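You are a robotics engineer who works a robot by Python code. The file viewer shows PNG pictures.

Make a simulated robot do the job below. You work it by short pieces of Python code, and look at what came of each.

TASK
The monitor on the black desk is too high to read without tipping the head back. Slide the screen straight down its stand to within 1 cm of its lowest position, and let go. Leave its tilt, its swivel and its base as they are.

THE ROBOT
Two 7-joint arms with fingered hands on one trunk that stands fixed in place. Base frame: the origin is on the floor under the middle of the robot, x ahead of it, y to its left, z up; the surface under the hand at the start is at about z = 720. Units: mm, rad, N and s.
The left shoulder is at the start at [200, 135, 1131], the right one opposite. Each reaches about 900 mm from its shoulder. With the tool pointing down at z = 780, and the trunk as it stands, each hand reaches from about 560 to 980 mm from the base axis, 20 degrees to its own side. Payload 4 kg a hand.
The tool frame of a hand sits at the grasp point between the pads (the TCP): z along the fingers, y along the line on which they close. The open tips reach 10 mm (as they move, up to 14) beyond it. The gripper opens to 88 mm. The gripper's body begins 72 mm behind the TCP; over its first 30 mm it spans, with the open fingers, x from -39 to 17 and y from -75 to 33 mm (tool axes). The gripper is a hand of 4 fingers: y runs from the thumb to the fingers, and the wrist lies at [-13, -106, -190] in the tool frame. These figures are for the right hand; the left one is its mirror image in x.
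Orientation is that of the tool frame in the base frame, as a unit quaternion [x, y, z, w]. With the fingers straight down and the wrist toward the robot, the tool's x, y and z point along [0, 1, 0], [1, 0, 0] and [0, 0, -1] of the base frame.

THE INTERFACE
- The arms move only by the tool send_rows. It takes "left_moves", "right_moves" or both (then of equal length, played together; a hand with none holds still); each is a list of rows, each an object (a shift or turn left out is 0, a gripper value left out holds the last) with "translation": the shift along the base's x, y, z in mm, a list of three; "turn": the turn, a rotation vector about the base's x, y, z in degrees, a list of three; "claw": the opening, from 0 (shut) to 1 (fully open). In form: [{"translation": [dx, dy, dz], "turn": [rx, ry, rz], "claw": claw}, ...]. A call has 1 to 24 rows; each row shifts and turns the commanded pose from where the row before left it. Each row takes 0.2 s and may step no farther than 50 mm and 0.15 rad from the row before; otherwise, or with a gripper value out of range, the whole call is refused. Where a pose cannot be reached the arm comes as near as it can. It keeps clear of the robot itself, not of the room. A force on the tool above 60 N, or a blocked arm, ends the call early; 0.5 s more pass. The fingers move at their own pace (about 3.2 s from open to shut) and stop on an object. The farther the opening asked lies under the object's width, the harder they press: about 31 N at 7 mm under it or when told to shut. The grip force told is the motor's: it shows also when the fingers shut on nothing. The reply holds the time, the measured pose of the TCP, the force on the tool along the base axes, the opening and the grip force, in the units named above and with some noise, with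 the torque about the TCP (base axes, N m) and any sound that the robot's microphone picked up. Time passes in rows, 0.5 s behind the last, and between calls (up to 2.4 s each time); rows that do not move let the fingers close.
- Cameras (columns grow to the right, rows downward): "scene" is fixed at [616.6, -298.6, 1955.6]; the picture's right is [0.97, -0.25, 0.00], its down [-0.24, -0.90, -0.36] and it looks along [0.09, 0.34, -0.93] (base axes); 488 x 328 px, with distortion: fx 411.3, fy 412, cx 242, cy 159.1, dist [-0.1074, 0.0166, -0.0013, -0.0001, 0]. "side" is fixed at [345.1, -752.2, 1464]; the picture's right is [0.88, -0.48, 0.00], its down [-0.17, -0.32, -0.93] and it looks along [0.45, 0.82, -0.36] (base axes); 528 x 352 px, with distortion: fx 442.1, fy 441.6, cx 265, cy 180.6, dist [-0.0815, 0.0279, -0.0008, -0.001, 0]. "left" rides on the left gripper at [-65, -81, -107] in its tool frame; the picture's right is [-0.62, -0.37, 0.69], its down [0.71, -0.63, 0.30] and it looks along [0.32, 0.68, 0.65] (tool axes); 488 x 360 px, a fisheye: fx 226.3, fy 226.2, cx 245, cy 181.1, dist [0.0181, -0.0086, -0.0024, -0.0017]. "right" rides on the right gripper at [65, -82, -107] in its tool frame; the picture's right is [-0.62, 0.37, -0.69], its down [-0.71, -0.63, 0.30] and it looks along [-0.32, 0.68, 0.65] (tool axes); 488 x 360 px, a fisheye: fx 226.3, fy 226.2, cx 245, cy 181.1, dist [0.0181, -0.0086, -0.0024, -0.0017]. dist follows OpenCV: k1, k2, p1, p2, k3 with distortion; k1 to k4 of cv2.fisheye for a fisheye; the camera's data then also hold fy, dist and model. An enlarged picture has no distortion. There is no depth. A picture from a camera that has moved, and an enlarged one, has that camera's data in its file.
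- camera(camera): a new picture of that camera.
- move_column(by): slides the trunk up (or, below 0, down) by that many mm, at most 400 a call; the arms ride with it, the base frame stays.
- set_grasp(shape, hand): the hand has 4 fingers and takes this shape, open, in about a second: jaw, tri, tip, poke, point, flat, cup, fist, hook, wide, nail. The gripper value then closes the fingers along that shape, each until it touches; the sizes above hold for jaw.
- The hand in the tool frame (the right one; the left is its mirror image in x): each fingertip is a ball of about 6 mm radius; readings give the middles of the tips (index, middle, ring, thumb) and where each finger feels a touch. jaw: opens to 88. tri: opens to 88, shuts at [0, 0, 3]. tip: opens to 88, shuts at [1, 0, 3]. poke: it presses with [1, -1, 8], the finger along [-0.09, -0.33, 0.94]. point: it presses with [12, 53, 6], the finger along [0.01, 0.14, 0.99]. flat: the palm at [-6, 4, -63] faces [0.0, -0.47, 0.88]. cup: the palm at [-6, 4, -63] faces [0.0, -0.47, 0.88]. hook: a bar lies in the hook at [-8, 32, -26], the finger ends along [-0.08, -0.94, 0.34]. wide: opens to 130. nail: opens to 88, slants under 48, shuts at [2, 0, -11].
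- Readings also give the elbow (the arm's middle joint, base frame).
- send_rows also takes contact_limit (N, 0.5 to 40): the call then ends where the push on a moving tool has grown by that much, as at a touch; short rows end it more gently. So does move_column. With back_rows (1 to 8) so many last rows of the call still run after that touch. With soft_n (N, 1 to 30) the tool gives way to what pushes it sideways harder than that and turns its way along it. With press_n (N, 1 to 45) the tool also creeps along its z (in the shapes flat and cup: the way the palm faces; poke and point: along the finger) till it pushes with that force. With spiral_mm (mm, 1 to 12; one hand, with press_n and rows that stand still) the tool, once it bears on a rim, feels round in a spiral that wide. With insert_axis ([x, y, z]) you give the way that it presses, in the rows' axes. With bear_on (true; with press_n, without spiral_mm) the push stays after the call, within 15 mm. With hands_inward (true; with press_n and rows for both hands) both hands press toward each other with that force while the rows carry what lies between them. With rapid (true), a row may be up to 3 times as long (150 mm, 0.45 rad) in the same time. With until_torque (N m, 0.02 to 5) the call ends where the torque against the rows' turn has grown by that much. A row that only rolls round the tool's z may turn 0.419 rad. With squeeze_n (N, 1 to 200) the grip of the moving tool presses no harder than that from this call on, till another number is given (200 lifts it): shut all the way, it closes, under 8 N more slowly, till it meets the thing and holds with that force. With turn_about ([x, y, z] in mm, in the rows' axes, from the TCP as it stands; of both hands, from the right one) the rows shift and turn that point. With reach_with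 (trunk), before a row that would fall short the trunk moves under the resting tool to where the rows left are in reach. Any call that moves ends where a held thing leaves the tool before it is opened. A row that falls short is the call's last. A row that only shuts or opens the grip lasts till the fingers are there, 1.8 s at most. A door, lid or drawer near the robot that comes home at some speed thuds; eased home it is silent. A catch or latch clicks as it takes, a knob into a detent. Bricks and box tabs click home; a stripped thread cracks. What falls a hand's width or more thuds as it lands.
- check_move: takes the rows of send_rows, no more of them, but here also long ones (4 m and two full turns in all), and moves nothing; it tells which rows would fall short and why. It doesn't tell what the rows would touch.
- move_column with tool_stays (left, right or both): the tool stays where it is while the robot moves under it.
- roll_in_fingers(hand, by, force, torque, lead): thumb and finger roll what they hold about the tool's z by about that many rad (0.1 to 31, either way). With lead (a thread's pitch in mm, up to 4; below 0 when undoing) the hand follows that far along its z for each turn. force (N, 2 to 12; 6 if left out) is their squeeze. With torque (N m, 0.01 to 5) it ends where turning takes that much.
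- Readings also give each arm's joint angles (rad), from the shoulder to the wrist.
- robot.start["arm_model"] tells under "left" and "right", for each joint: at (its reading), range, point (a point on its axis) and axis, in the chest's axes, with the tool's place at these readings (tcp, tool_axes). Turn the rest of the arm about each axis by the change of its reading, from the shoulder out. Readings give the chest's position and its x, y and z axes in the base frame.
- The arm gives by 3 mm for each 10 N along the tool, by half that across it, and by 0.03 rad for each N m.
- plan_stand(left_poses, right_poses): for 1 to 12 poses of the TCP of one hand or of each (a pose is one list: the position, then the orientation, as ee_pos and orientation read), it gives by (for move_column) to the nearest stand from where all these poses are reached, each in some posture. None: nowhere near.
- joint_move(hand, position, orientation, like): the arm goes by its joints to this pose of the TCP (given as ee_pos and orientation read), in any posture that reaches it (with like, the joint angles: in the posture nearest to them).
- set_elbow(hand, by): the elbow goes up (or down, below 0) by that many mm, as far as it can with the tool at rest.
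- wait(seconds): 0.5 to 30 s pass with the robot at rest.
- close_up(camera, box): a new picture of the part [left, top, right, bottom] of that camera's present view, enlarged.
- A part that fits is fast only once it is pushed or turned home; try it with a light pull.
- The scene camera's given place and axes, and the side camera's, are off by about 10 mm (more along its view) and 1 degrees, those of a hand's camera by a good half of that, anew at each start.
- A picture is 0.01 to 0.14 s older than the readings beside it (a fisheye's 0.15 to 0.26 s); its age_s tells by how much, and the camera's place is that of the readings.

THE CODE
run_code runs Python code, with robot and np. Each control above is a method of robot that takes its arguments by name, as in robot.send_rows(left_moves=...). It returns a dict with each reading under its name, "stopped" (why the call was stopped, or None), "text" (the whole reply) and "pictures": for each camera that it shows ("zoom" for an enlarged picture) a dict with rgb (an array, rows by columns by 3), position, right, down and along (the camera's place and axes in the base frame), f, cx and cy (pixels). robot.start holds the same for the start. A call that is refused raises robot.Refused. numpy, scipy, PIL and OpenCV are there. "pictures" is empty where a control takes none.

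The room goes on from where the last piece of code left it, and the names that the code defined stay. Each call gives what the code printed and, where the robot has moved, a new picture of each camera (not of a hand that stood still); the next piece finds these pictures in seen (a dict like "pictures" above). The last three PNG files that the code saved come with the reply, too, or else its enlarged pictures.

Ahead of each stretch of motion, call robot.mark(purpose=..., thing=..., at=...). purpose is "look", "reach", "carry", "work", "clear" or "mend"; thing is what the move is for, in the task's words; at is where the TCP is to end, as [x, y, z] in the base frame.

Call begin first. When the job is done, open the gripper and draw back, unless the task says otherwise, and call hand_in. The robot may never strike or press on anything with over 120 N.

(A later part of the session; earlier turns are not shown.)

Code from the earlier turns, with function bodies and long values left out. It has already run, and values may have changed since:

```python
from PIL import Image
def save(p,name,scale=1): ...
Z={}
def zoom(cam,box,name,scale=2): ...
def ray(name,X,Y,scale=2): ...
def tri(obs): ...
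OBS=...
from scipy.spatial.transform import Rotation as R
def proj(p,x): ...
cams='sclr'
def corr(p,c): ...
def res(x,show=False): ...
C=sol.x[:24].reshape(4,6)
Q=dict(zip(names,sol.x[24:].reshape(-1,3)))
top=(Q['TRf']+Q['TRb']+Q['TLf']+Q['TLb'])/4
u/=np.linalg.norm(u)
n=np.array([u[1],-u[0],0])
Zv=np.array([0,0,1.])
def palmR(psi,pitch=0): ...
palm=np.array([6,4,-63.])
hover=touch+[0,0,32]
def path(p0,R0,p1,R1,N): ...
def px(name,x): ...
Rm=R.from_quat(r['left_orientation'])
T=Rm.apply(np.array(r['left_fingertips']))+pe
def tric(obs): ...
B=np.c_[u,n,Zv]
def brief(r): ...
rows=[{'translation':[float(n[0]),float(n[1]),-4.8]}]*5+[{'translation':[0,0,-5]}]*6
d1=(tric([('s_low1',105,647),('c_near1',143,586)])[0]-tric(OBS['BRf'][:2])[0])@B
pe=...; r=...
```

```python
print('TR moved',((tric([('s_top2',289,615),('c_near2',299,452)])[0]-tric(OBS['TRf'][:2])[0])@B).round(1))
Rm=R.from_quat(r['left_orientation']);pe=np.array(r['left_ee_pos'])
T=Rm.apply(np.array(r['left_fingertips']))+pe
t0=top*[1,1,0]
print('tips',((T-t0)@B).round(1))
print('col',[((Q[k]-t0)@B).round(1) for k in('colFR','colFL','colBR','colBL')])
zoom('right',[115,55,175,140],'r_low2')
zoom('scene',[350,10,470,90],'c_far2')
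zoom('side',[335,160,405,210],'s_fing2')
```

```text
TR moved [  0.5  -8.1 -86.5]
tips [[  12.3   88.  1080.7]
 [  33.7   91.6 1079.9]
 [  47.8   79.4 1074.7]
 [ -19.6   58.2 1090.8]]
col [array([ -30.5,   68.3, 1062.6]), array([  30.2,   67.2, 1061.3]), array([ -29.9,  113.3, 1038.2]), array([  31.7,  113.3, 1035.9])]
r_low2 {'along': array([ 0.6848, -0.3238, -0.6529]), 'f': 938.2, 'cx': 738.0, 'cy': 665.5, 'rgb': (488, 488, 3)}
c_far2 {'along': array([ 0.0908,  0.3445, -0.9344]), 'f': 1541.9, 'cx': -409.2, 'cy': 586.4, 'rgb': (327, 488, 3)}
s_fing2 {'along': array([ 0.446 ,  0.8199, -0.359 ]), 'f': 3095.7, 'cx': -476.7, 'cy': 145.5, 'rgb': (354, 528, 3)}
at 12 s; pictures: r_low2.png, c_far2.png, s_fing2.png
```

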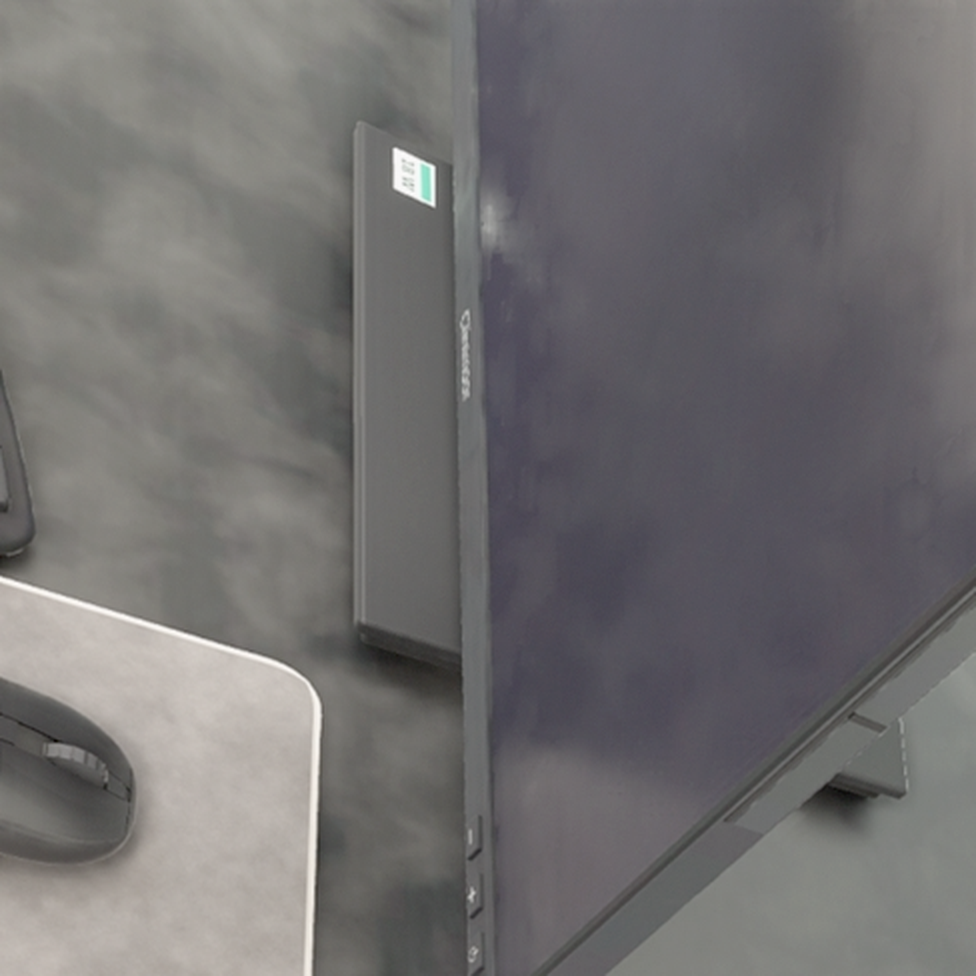

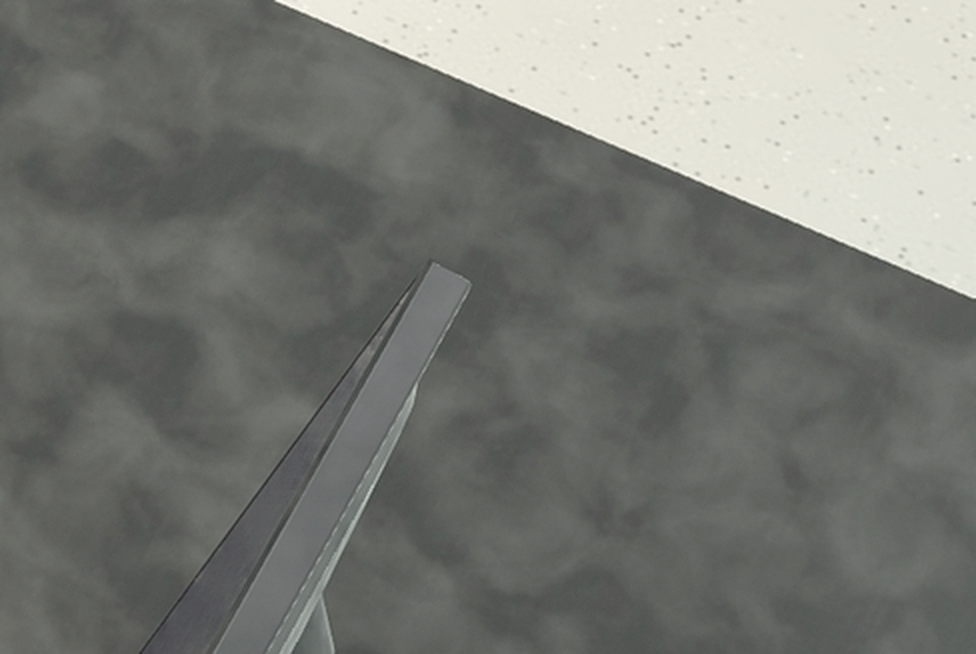

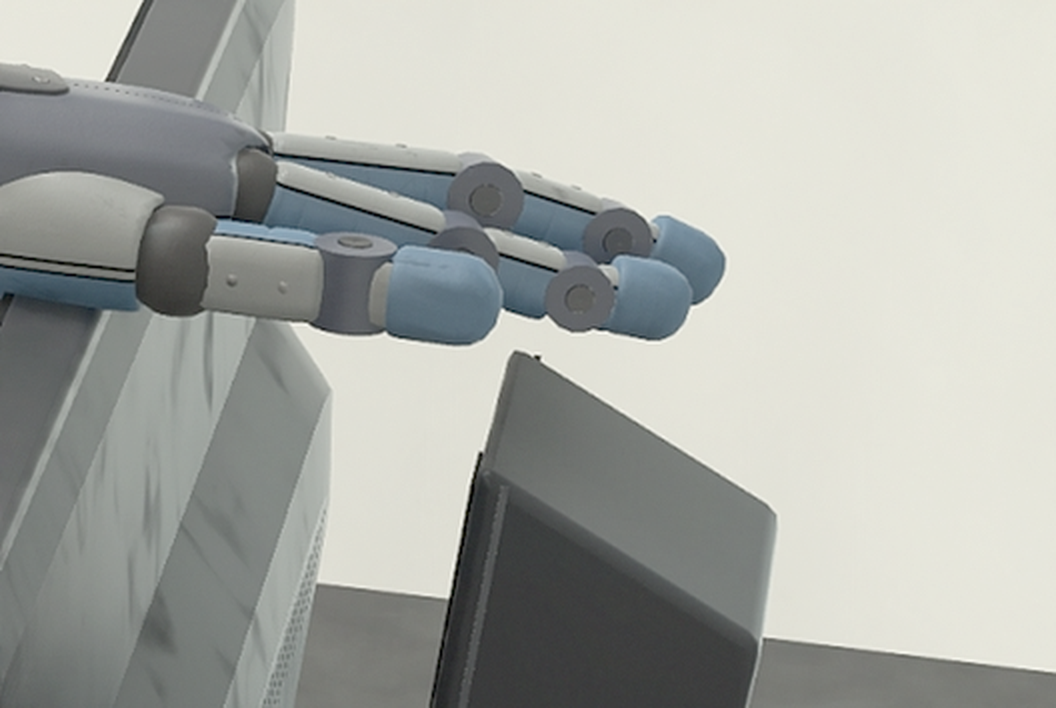

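```python
print('TL moved',((tric([('s_top2',506,158),('c_far2',430,260)])[0]-tric(OBS['TLf'][:2])[0])@B).round(1))
print('TLb moved',((tric([('s_top2',537,164),('c_far2',471,284)])[0]-tric(OBS['TLb'][:2])[0])@B).round(1))
print('TRb moved',((tric([('s_top2',337,626),('c_near2',350,483)])[0]-tric(OBS['TRb'][:2])[0])@B).round(1))
print('side notch moved',((tric([('s_low2',216,36),('c_near2',247,541)])[0]-tric([('s_mid',223,513),('c_near',310,492)])[0])@B).round(1), (tric([('s_mid',223,513),('c_near',310,492)])[0]-t0)@B)
a,e=tric([('s_low2',668,291),('c_near2',706,254)]);print('col foot back',((a-t0)@B).round(1),e)
a,e=tric([('s_low2',526,264),('c_near2',608,204)]);print('col foot front',((a-t0)@B).round(1),e)
for dn in(-8,-4,0,4,8):
    print(dn,px('c_near2',Q['BRf']+dn*n+[0,0,-86.5])-px('c_near2',Q['BRf']),'seen',(111-151,614-580))
zoom('right',[100,0,280,140],'r_mon2')
zoom('side',[320,180,400,320],'s_col2')
```

```text
TL moved [ -0.6  -7.5 -86.1]
TLb moved [ -0.2  -7.6 -86. ]
TRb moved [  0.1  -8.  -86.3]
side notch moved [ -0.5  -8.  -86.3] [-268.9653775    -8.07109776 1055.37702545]
col foot back [-29.   81.9 745.4] [0.4, 0.4]
col foot front [-31.2  40.  747.2] [0.7, 0.7]
-8 [-40.  33.] seen (-40, 34)
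-4 [-31.  39.] seen (-40, 34)
0 [-21.  45.] seen (-40, 34)
4 [-12.  50.] seen (-40, 34)
8 [-2. 56.] seen (-40, 34)
r_mon2 {'along': array([ 0.6848, -0.3238, -0.6529]), 'f': 400.8, 'cx': 408.1, 'cy': 535.8, 'rgb': (488, 488, 3)}
s_col2 {'along': array([ 0.446 ,  0.8199, -0.359 ]), 'f': 1098.2, 'cx': 24.9, 'cy': 1.4, 'rgb': (354, 528, 3)}
at 12 s; pictures: r_mon2.png, s_col2.png
```

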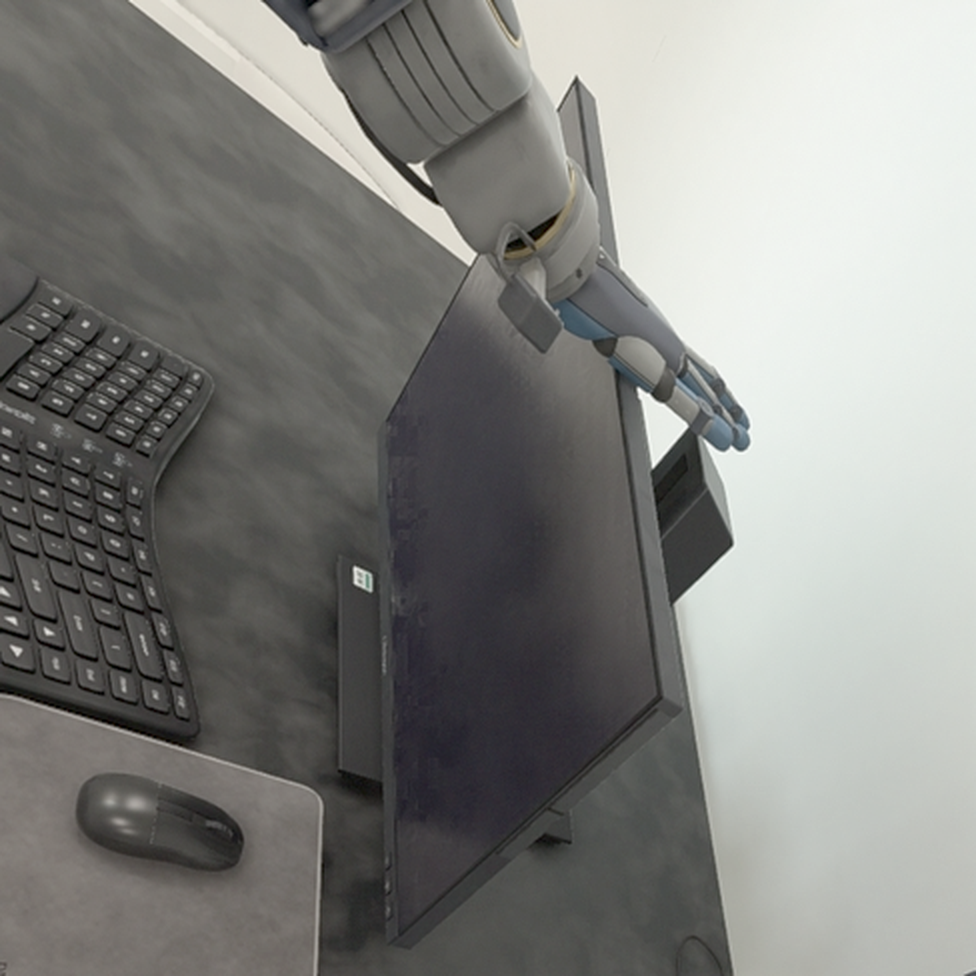

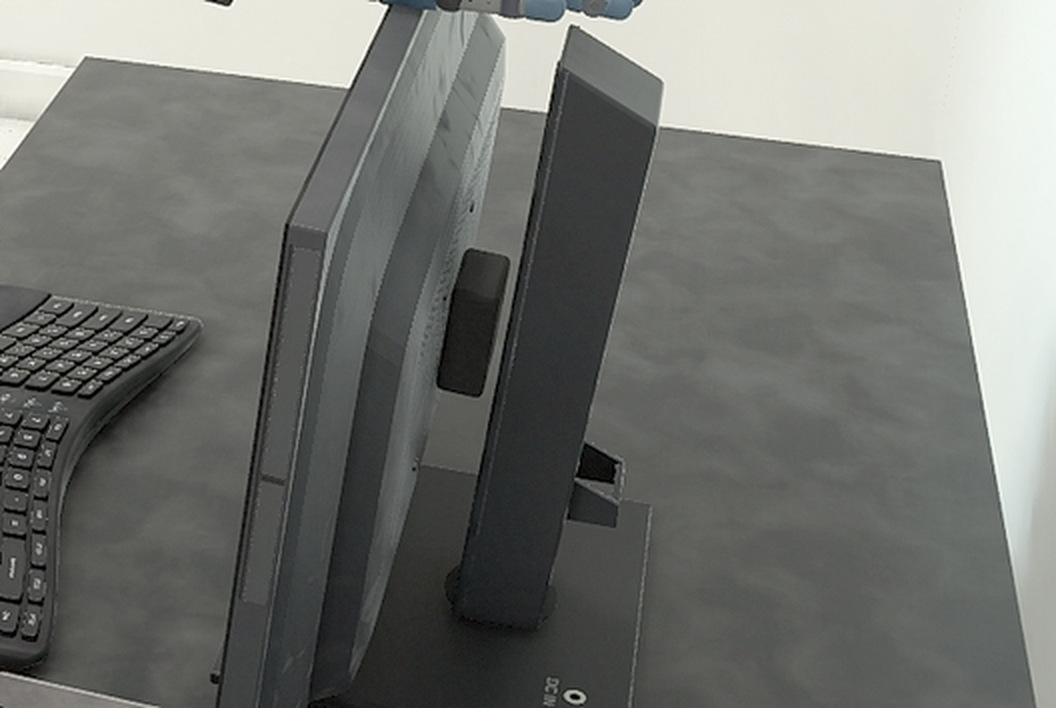

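```python
sd=-(Zv+0.09*n);sd/=np.linalg.norm(sd)
robot.mark(purpose='work',thing="the monitor's screen",at=[float(v) for v in pe+sd*14])
r=robot.send_rows(left_moves=[{'translation':[float(v) for v in sd*2]}]*9,contact_limit=9);brief(r);print(r['stopped'])
zoom('side',[285,120,420,240],'s_top3')
zoom('scene',[270,160,390,240],'c_near3')
zoom('side',[335,160,405,210],'s_fing3')
```

```text
clock: 13.4
left_ee_pos: [1001.9, 8.6, 1028.7]
left_orientation: [0.825, 0.509, 0.016, 0.244]
left_contact_force: [-1.1, -0.8, 4.7]
left_wrist_torque: [0.11, 0.11, 0.02]
left_opening: 0.0
left_gripper_force: 0.1
left_shape: flat
left_fingertips: [[-8.7, 78.0, -16.6], [9.2, 89.0, -17.1], [26.9, 81.5, -19.4], [-33.8, 48.2, -39.6]]
left_touch: [-, -, -, [-9.1, -16.3, -67.4]]
left_joint angles: [0.031, 1.229, 0.117, 0.672, 1.086, 0.557, -1.185]
left_elbow: [553.4, 139.7, 1216.2]
left joints allow a turn about the tool's z of: [0.175, -1.222]
chest position: [201.3, -0.2, 1130.1]
stopped in row 5 (left hand): the force on the tool changed by as much as was asked; the commanded pose now lies on the row's line, as far along as the tool got
stopped in row 5 (left hand): the force on the tool changed by as much as was asked; the commanded pose now lies on the row's line, as far along as the tool got
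s_top3 {'along': array([ 0.446 ,  0.8199, -0.359 ]), 'f': 1287.6, 'cx': 6.2, 'cy': 178.6, 'rgb': (354, 528, 3)}
c_near3 {'along': array([ 0.0908,  0.3445, -0.9344]), 'f': 1633.3, 'cx': -111.2, 'cy': -1.7, 'rgb': (327, 488, 3)}
s_fing3 {'along': array([ 0.446 ,  0.8199, -0.359 ]), 'f': 3095.7, 'cx': -476.7, 'cy': 145.5, 'rgb': (354, 528, 3)}
at 13 s; pictures: scene, side, s_top3.png, c_near3.png, s_fing3.png
```

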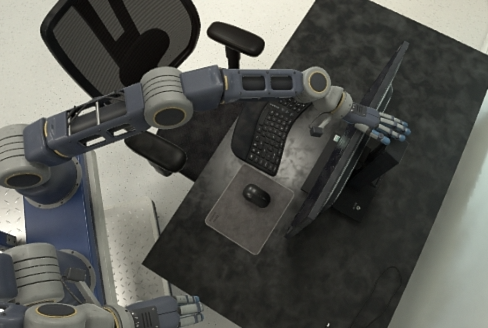

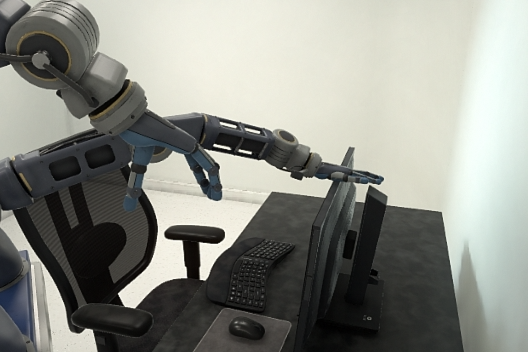

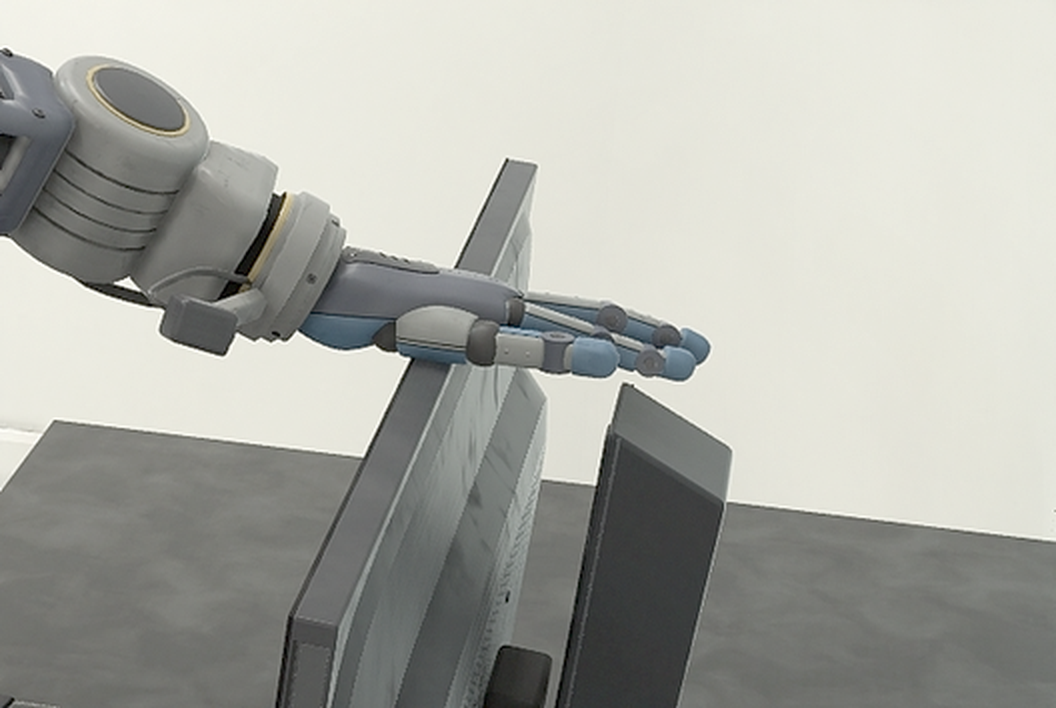

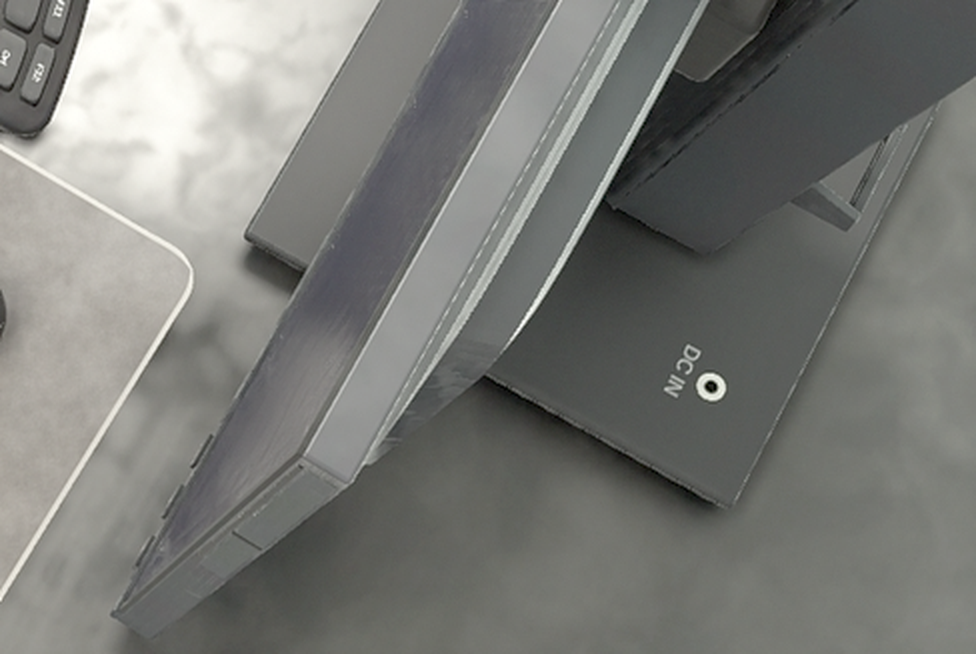

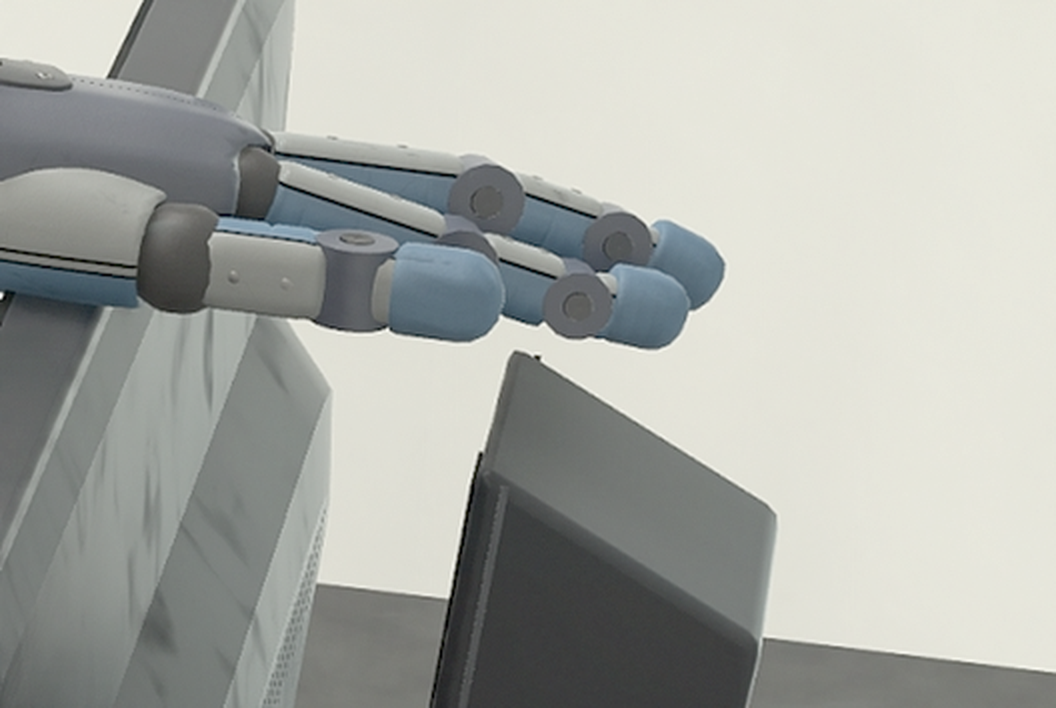

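```python
def zoomg(cam,box,name,g=0.45,gain=1.0):
    zoom(cam,box,name)
    im=np.asarray(Z[name]['rgb']).astype(float)/255
    im=(np.clip(im*gain,0,1)**g*255).astype(np.uint8)
    I=Image.fromarray(im);I.resize((I.width*2,I.height*2),Image.LANCZOS).save(name+'.png')
zoomg('scene',[330,140,410,195],'c_slot',0.7,4)
zoomg('side',[320,225,400,310],'s_slot',0.7,3)
print('BR now',((tric([('r_mon2',388,943),('c_near2',111,614)])[0]-t0)@B).round(1))
print('BRb now',((tric([('r_mon2',410,949),('c_near2',150,640)])[0]-t0)@B).round(1))
print('base FR',((tric([('r_mon2',337,769),('c_near2',245,237)])[0]-t0)@B).round(1))
for k in('baseFR','baseFL','dc','sticker'):print(k,((Q[k]-t0)@B).round(1))
```

```text
c_slot {'along': array([ 0.0908,  0.3445, -0.9344]), 'f': 2404.0, 'cx': -515.1, 'cy': 113.1, 'rgb': (327, 488, 3)}
s_slot {'along': array([ 0.446 ,  0.8199, -0.359 ]), 'f': 1799.0, 'cx': -127.3, 'cy': -181.5, 'rgb': (354, 528, 3)}
BR now [-269.   -45.2  760.2]
BRb now [-269.4  -28.5  757.6]
base FR [-111.5  -73.1  740.6]
baseFR [-112.4  -72.6  742.8]
baseFL [110.  -72.1 744.1]
dc [-74.2 105.7 743.1]
sticker [ 95.6 -54.2 744.4]
at 13 s; pictures: c_slot.png, s_slot.png
```

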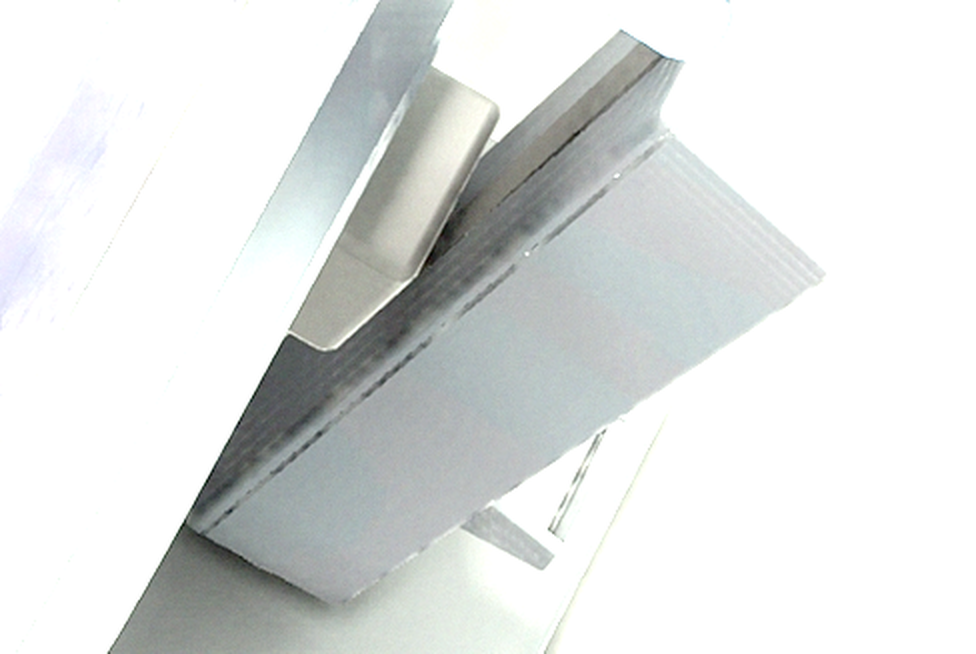

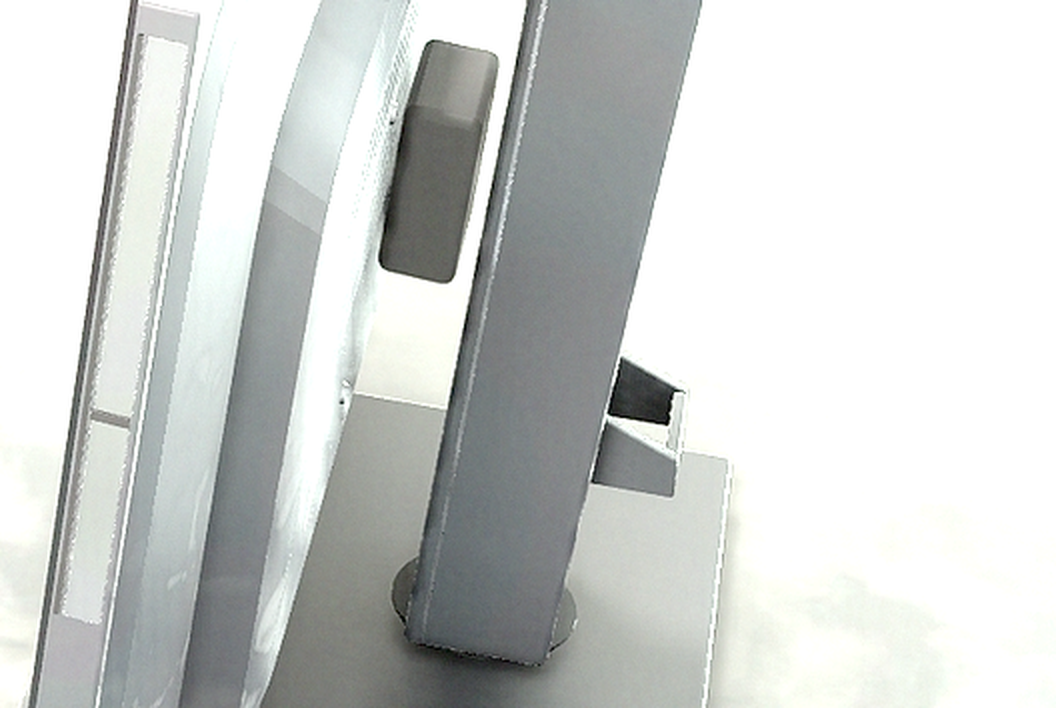

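```python
def hit_u(nm,X,Y,uu):
    Z['_']=corr(Z[nm],C[cams.index(nm[0])]);o,d=ray('_',X,Y);t=(uu-(o-t0)@u)/(d@u);return ((o+t*d-t0)@B).round(1)
print('block bottom back',((tric([('s_slot',452,283),('c_slot',328,351)])[0]-t0)@B).round(1))
print('block top back',((tric([('s_slot',483,118),('c_slot',413,280)])[0]-t0)@B).round(1))
for uu in(-10,-8,-6): print('slot end',hit_u('c_slot',440,262,uu),'slot top',hit_u('c_slot',660,57,uu))
zoomg('scene',[352,150,392,177],'c_slot2',0.8,4)
```

```text
block bottom back [-24.7  42.5 875.7]
block top back [-26.2  47.8 935.3]
slot end [-10.   52.3 915.8] slot top [ -10.    62.3 1048.6]
slot end [ -8.   52.6 911.6] slot top [  -8.    62.6 1044.9]
slot end [ -6.   52.9 907.4] slot top [  -6.    62.9 1041.2]
c_slot2 {'along': array([ 0.0908,  0.3445, -0.9344]), 'f': 4850.8, 'cx': -1308.1, 'cy': 110.3, 'rgb': (327, 488, 3)}
at 13 s; pictures: c_slot2.png
```

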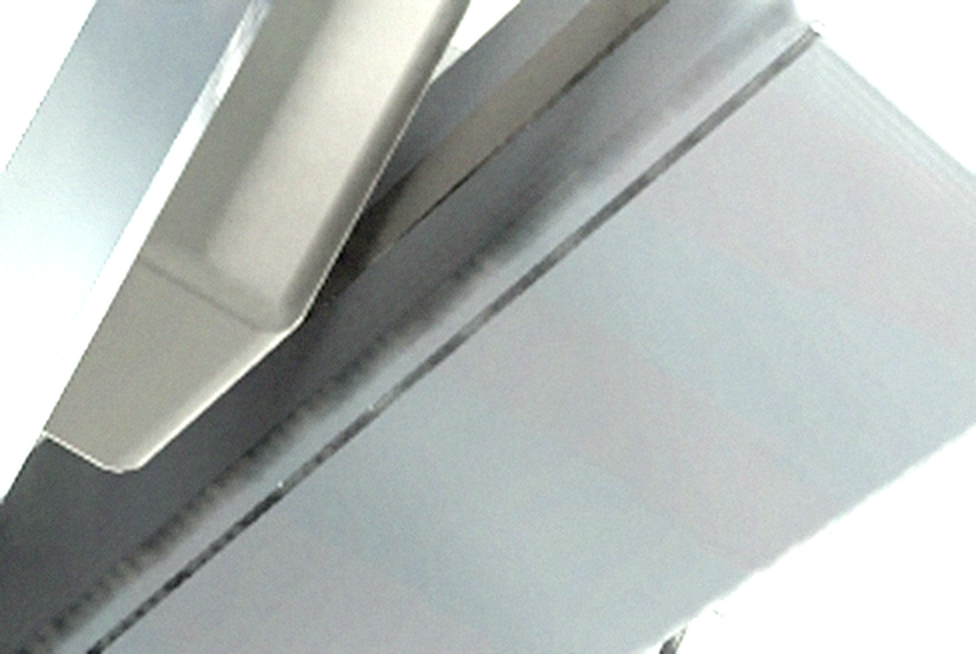

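```python
pe=np.array(r['left_ee_pos'])
robot.mark(purpose='work',thing="the monitor's screen",at=[float(v) for v in pe+[0,0,-6]])
st=np.array([0,0,-2.5])+0.2*n
r=robot.send_rows(left_moves=[{'translation':[float(v) for v in st]}]*13,contact_limit=24);brief(r)
zoom('side',[285,120,420,240],'s_top4')
zoom('scene',[270,160,390,240],'c_near4')
zoom('scene',[350,10,470,90],'c_far4')
```

```text
clock: 15.7
left_ee_pos: [1001.4, 7.7, 1028.0]
left_orientation: [0.824, 0.512, 0.016, 0.241]
left_contact_force: [0.2, -0.8, 5.5]
left_wrist_torque: [0.16, 0.22, 0.0]
left_opening: 0.0
left_gripper_force: 0.1
left_shape: flat
left_fingertips: [[-9.0, 78.8, -17.7], [9.2, 89.0, -17.1], [26.9, 81.5, -19.4], [-31.6, 47.5, -40.6]]
left_touch: [-, -, -, [-9.0, -16.9, -68.0]]
left_joint angles: [0.028, 1.229, 0.117, 0.668, 1.075, 0.552, -1.171]
left_elbow: [553.4, 139.7, 1216.2]
left joints allow a turn about the tool's z of: [0.175, -1.222]
chest position: [201.3, -0.2, 1130.1]
stopped in row 9 (left hand): the force on the tool changed by as much as was asked; the commanded pose now lies on the row's line, as far along as the tool got
s_top4 {'along': array([ 0.446 ,  0.8199, -0.359 ]), 'f': 1287.6, 'cx': 6.2, 'cy': 178.6, 'rgb': (354, 528, 3)}
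c_near4 {'along': array([ 0.0908,  0.3445, -0.9344]), 'f': 1633.3, 'cx': -111.2, 'cy': -1.7, 'rgb': (327, 488, 3)}
c_far4 {'along': array([ 0.0908,  0.3445, -0.9344]), 'f': 1541.9, 'cx': -409.2, 'cy': 586.4, 'rgb': (327, 488, 3)}
at 16 s; pictures: scene, side, s_top4.png, c_near4.png, c_far4.png
```

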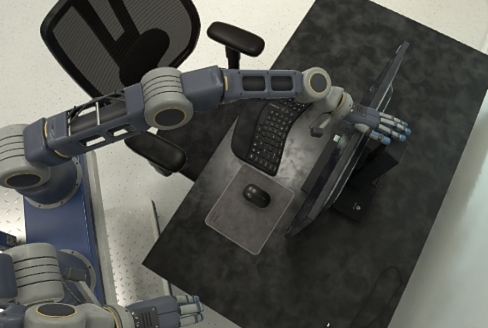

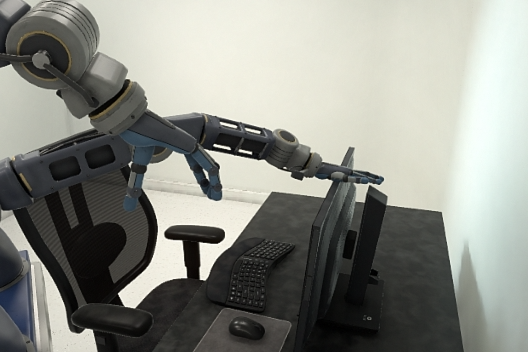

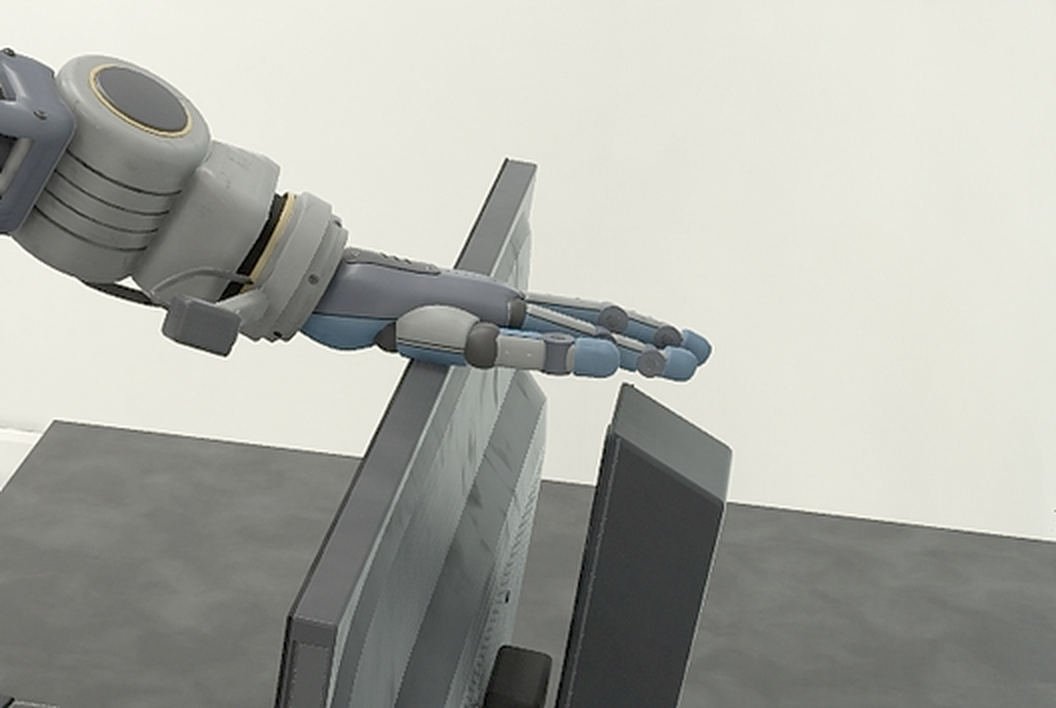

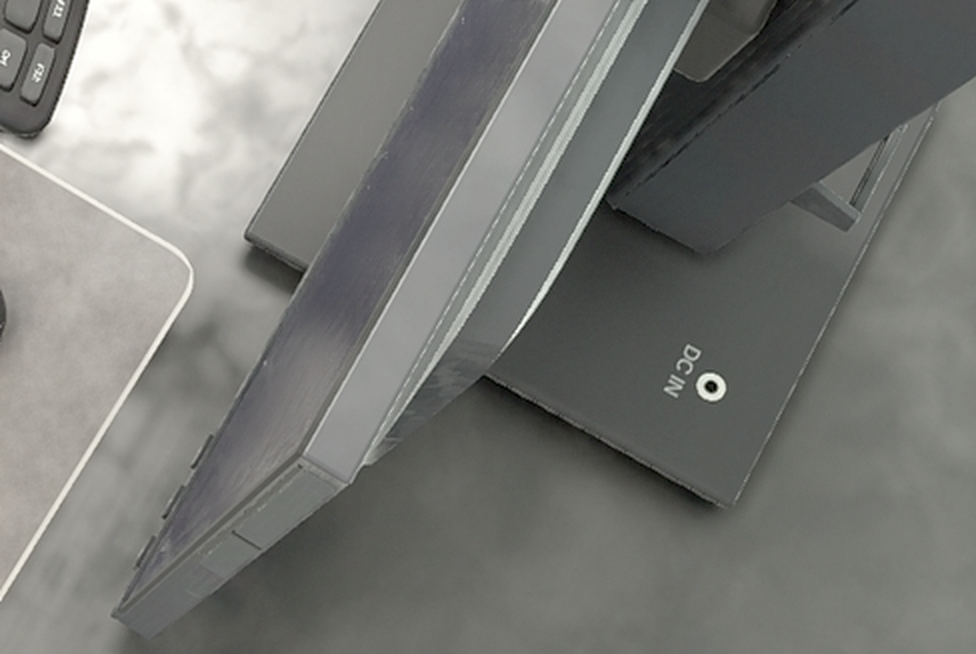

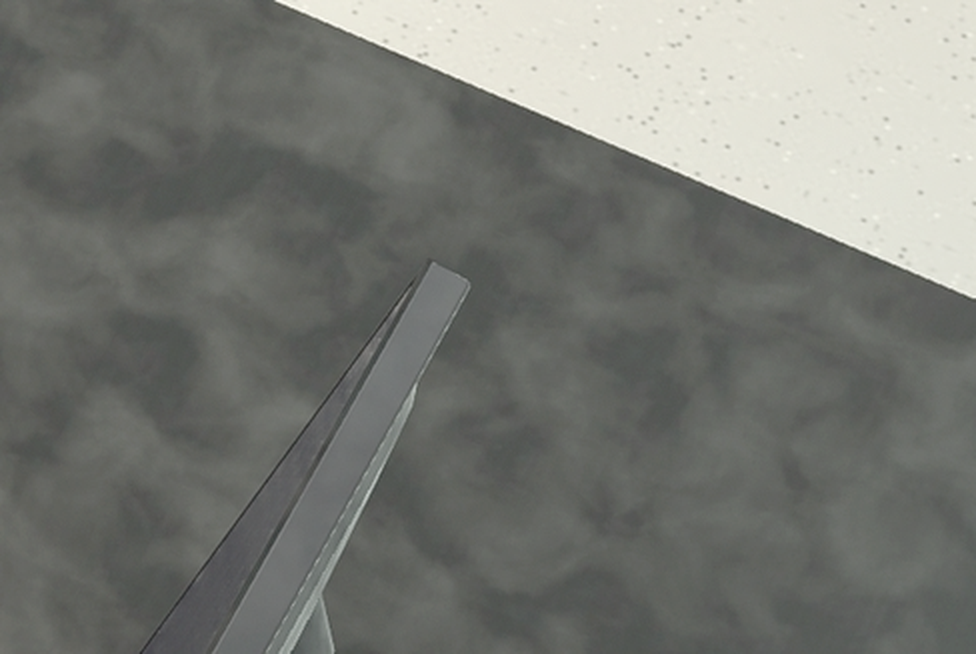

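```python
pe=np.array(r['left_ee_pos'])
P0=np.zeros(3);P1=np.array([0,0,90.]);P2=np.array([-60,30,125.]);P3=np.array([-230,110,135.])
t=(1-np.cos(np.pi*np.linspace(0,1,15)))/2
pts=np.array([(1-s)**3*P0+3*(1-s)**2*s*P1+3*(1-s)*s*s*P2+s**3*P3 for s in t]);d=np.diff(pts,axis=0)
print(np.linalg.norm(d,axis=1).round())
rows=[{'translation':[float(v) for v in x]} for x in d]
c=robot.check_move(left_moves=rows);print(c['text'])
if 'every row is in reach' in c['text']:
    robot.mark(purpose='clear',thing="the monitor's screen",at=[float(v) for v in pe+P3])
    r=robot.send_rows(left_moves=rows);brief(r)
    zoom('side',[285,120,420,240],'s_top5')
    zoom('scene',[270,160,390,240],'c_near5')
    zoom('scene',[350,10,470,90],'c_far5')
```

```text
[ 3. 10. 15. 18. 21. 24. 28. 33. 37. 39. 37. 30. 20.  7.]
every row is in reach
left fingertips at the last pose, as now bent (base frame): [[829.0, 89.0, 1213.0], [846.0, 100.0, 1212.0], [848.0, 119.0, 1208.0], [786.0, 89.0, 1224.0]]
clock: 19.0
left_ee_pos: [772.2, 117.9, 1162.2]
left_orientation: [0.826, 0.507, 0.018, 0.246]
left_contact_force: [-0.7, -0.6, -0.7]
left_wrist_torque: [0.02, -0.02, 0.02]
left_opening: 0.0
left_gripper_force: 0.0
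left_shape: flat
left_fingertips: [[-9.0, 78.8, -17.7], [9.2, 89.0, -17.1], [26.9, 81.5, -19.4], [-34.1, 47.0, -39.7]]
left_joint angles: [0.545, 0.424, 0.389, 1.833, 1.475, 0.618, -1.806]
left_elbow: [362.2, 213.7, 1444.1]
left joints allow a turn about the tool's z of: [2.618, -0.698]
chest position: [201.6, 0.1, 1130.8]
s_top5 {'along': array([ 0.446 ,  0.8199, -0.359 ]), 'f': 1287.6, 'cx': 6.2, 'cy': 178.6, 'rgb': (354, 528, 3)}
c_near5 {'along': array([ 0.0908,  0.3445, -0.9344]), 'f': 1633.3, 'cx': -111.2, 'cy': -1.7, 'rgb': (327, 488, 3)}
c_far5 {'along': array([ 0.0908,  0.3445, -0.9344]), 'f': 1541.9, 'cx': -409.2, 'cy': 586.4, 'rgb': (327, 488, 3)}
at 19 s; pictures: scene, left, side, s_top5.png, c_near5.png, c_far5.png
```

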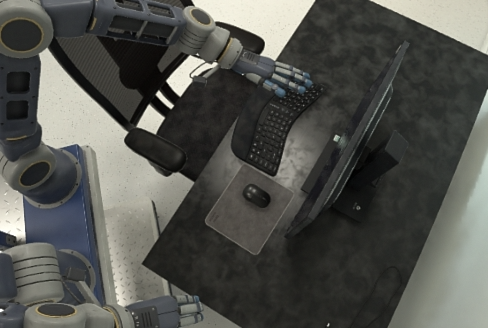

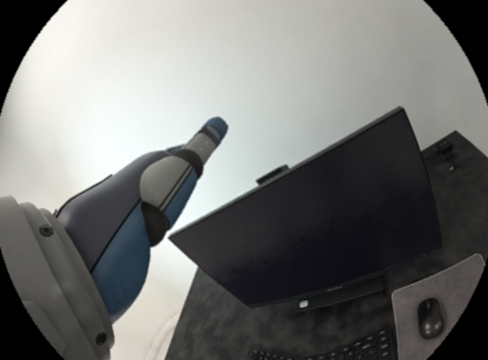

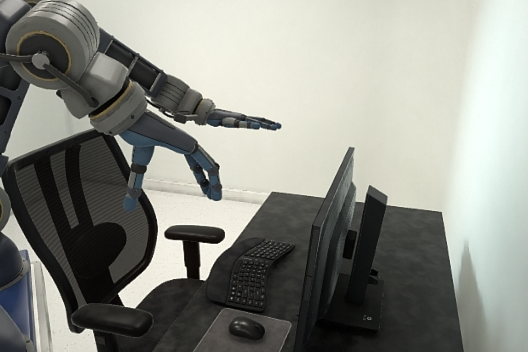

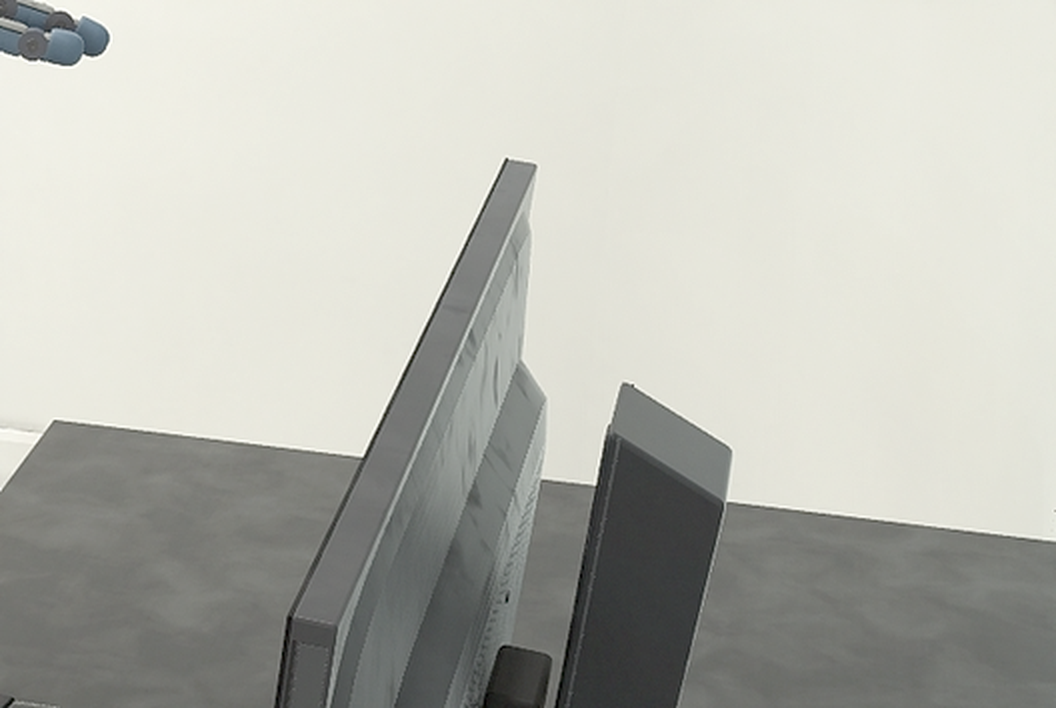

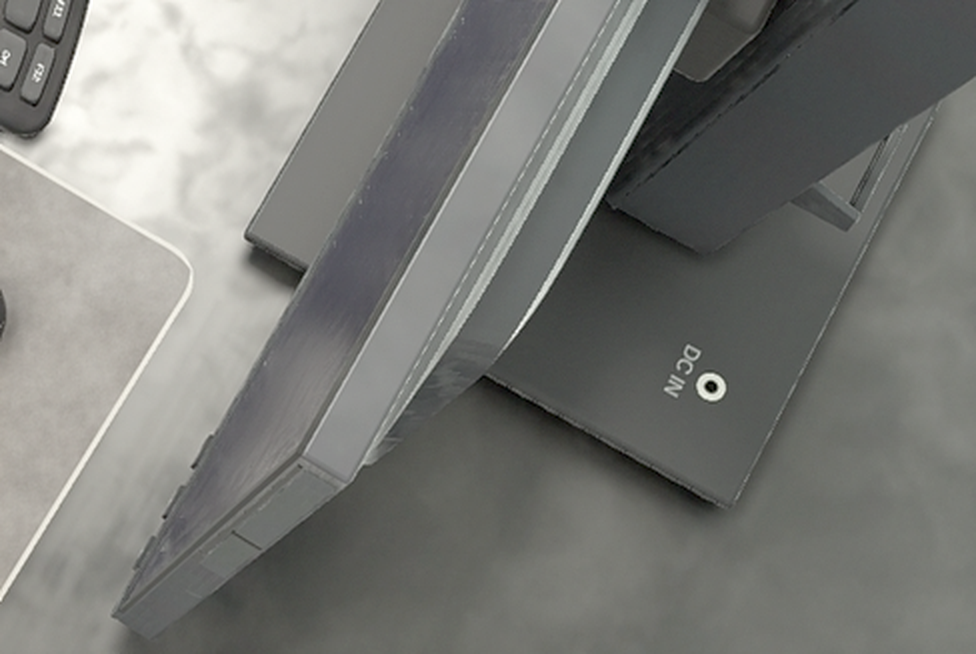

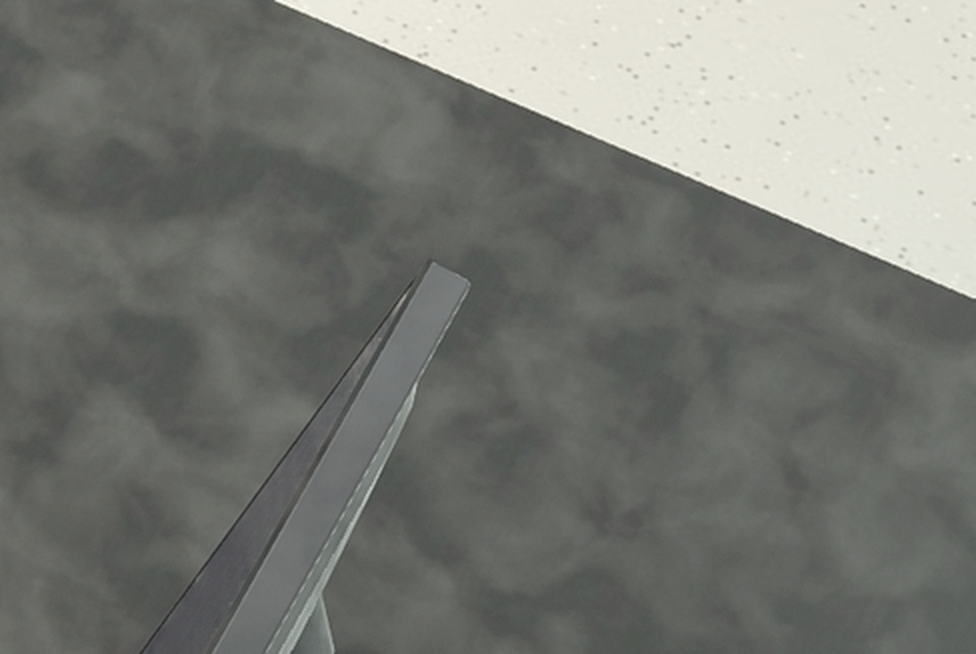

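Request:
hand_in()

```text
Handed in.
```

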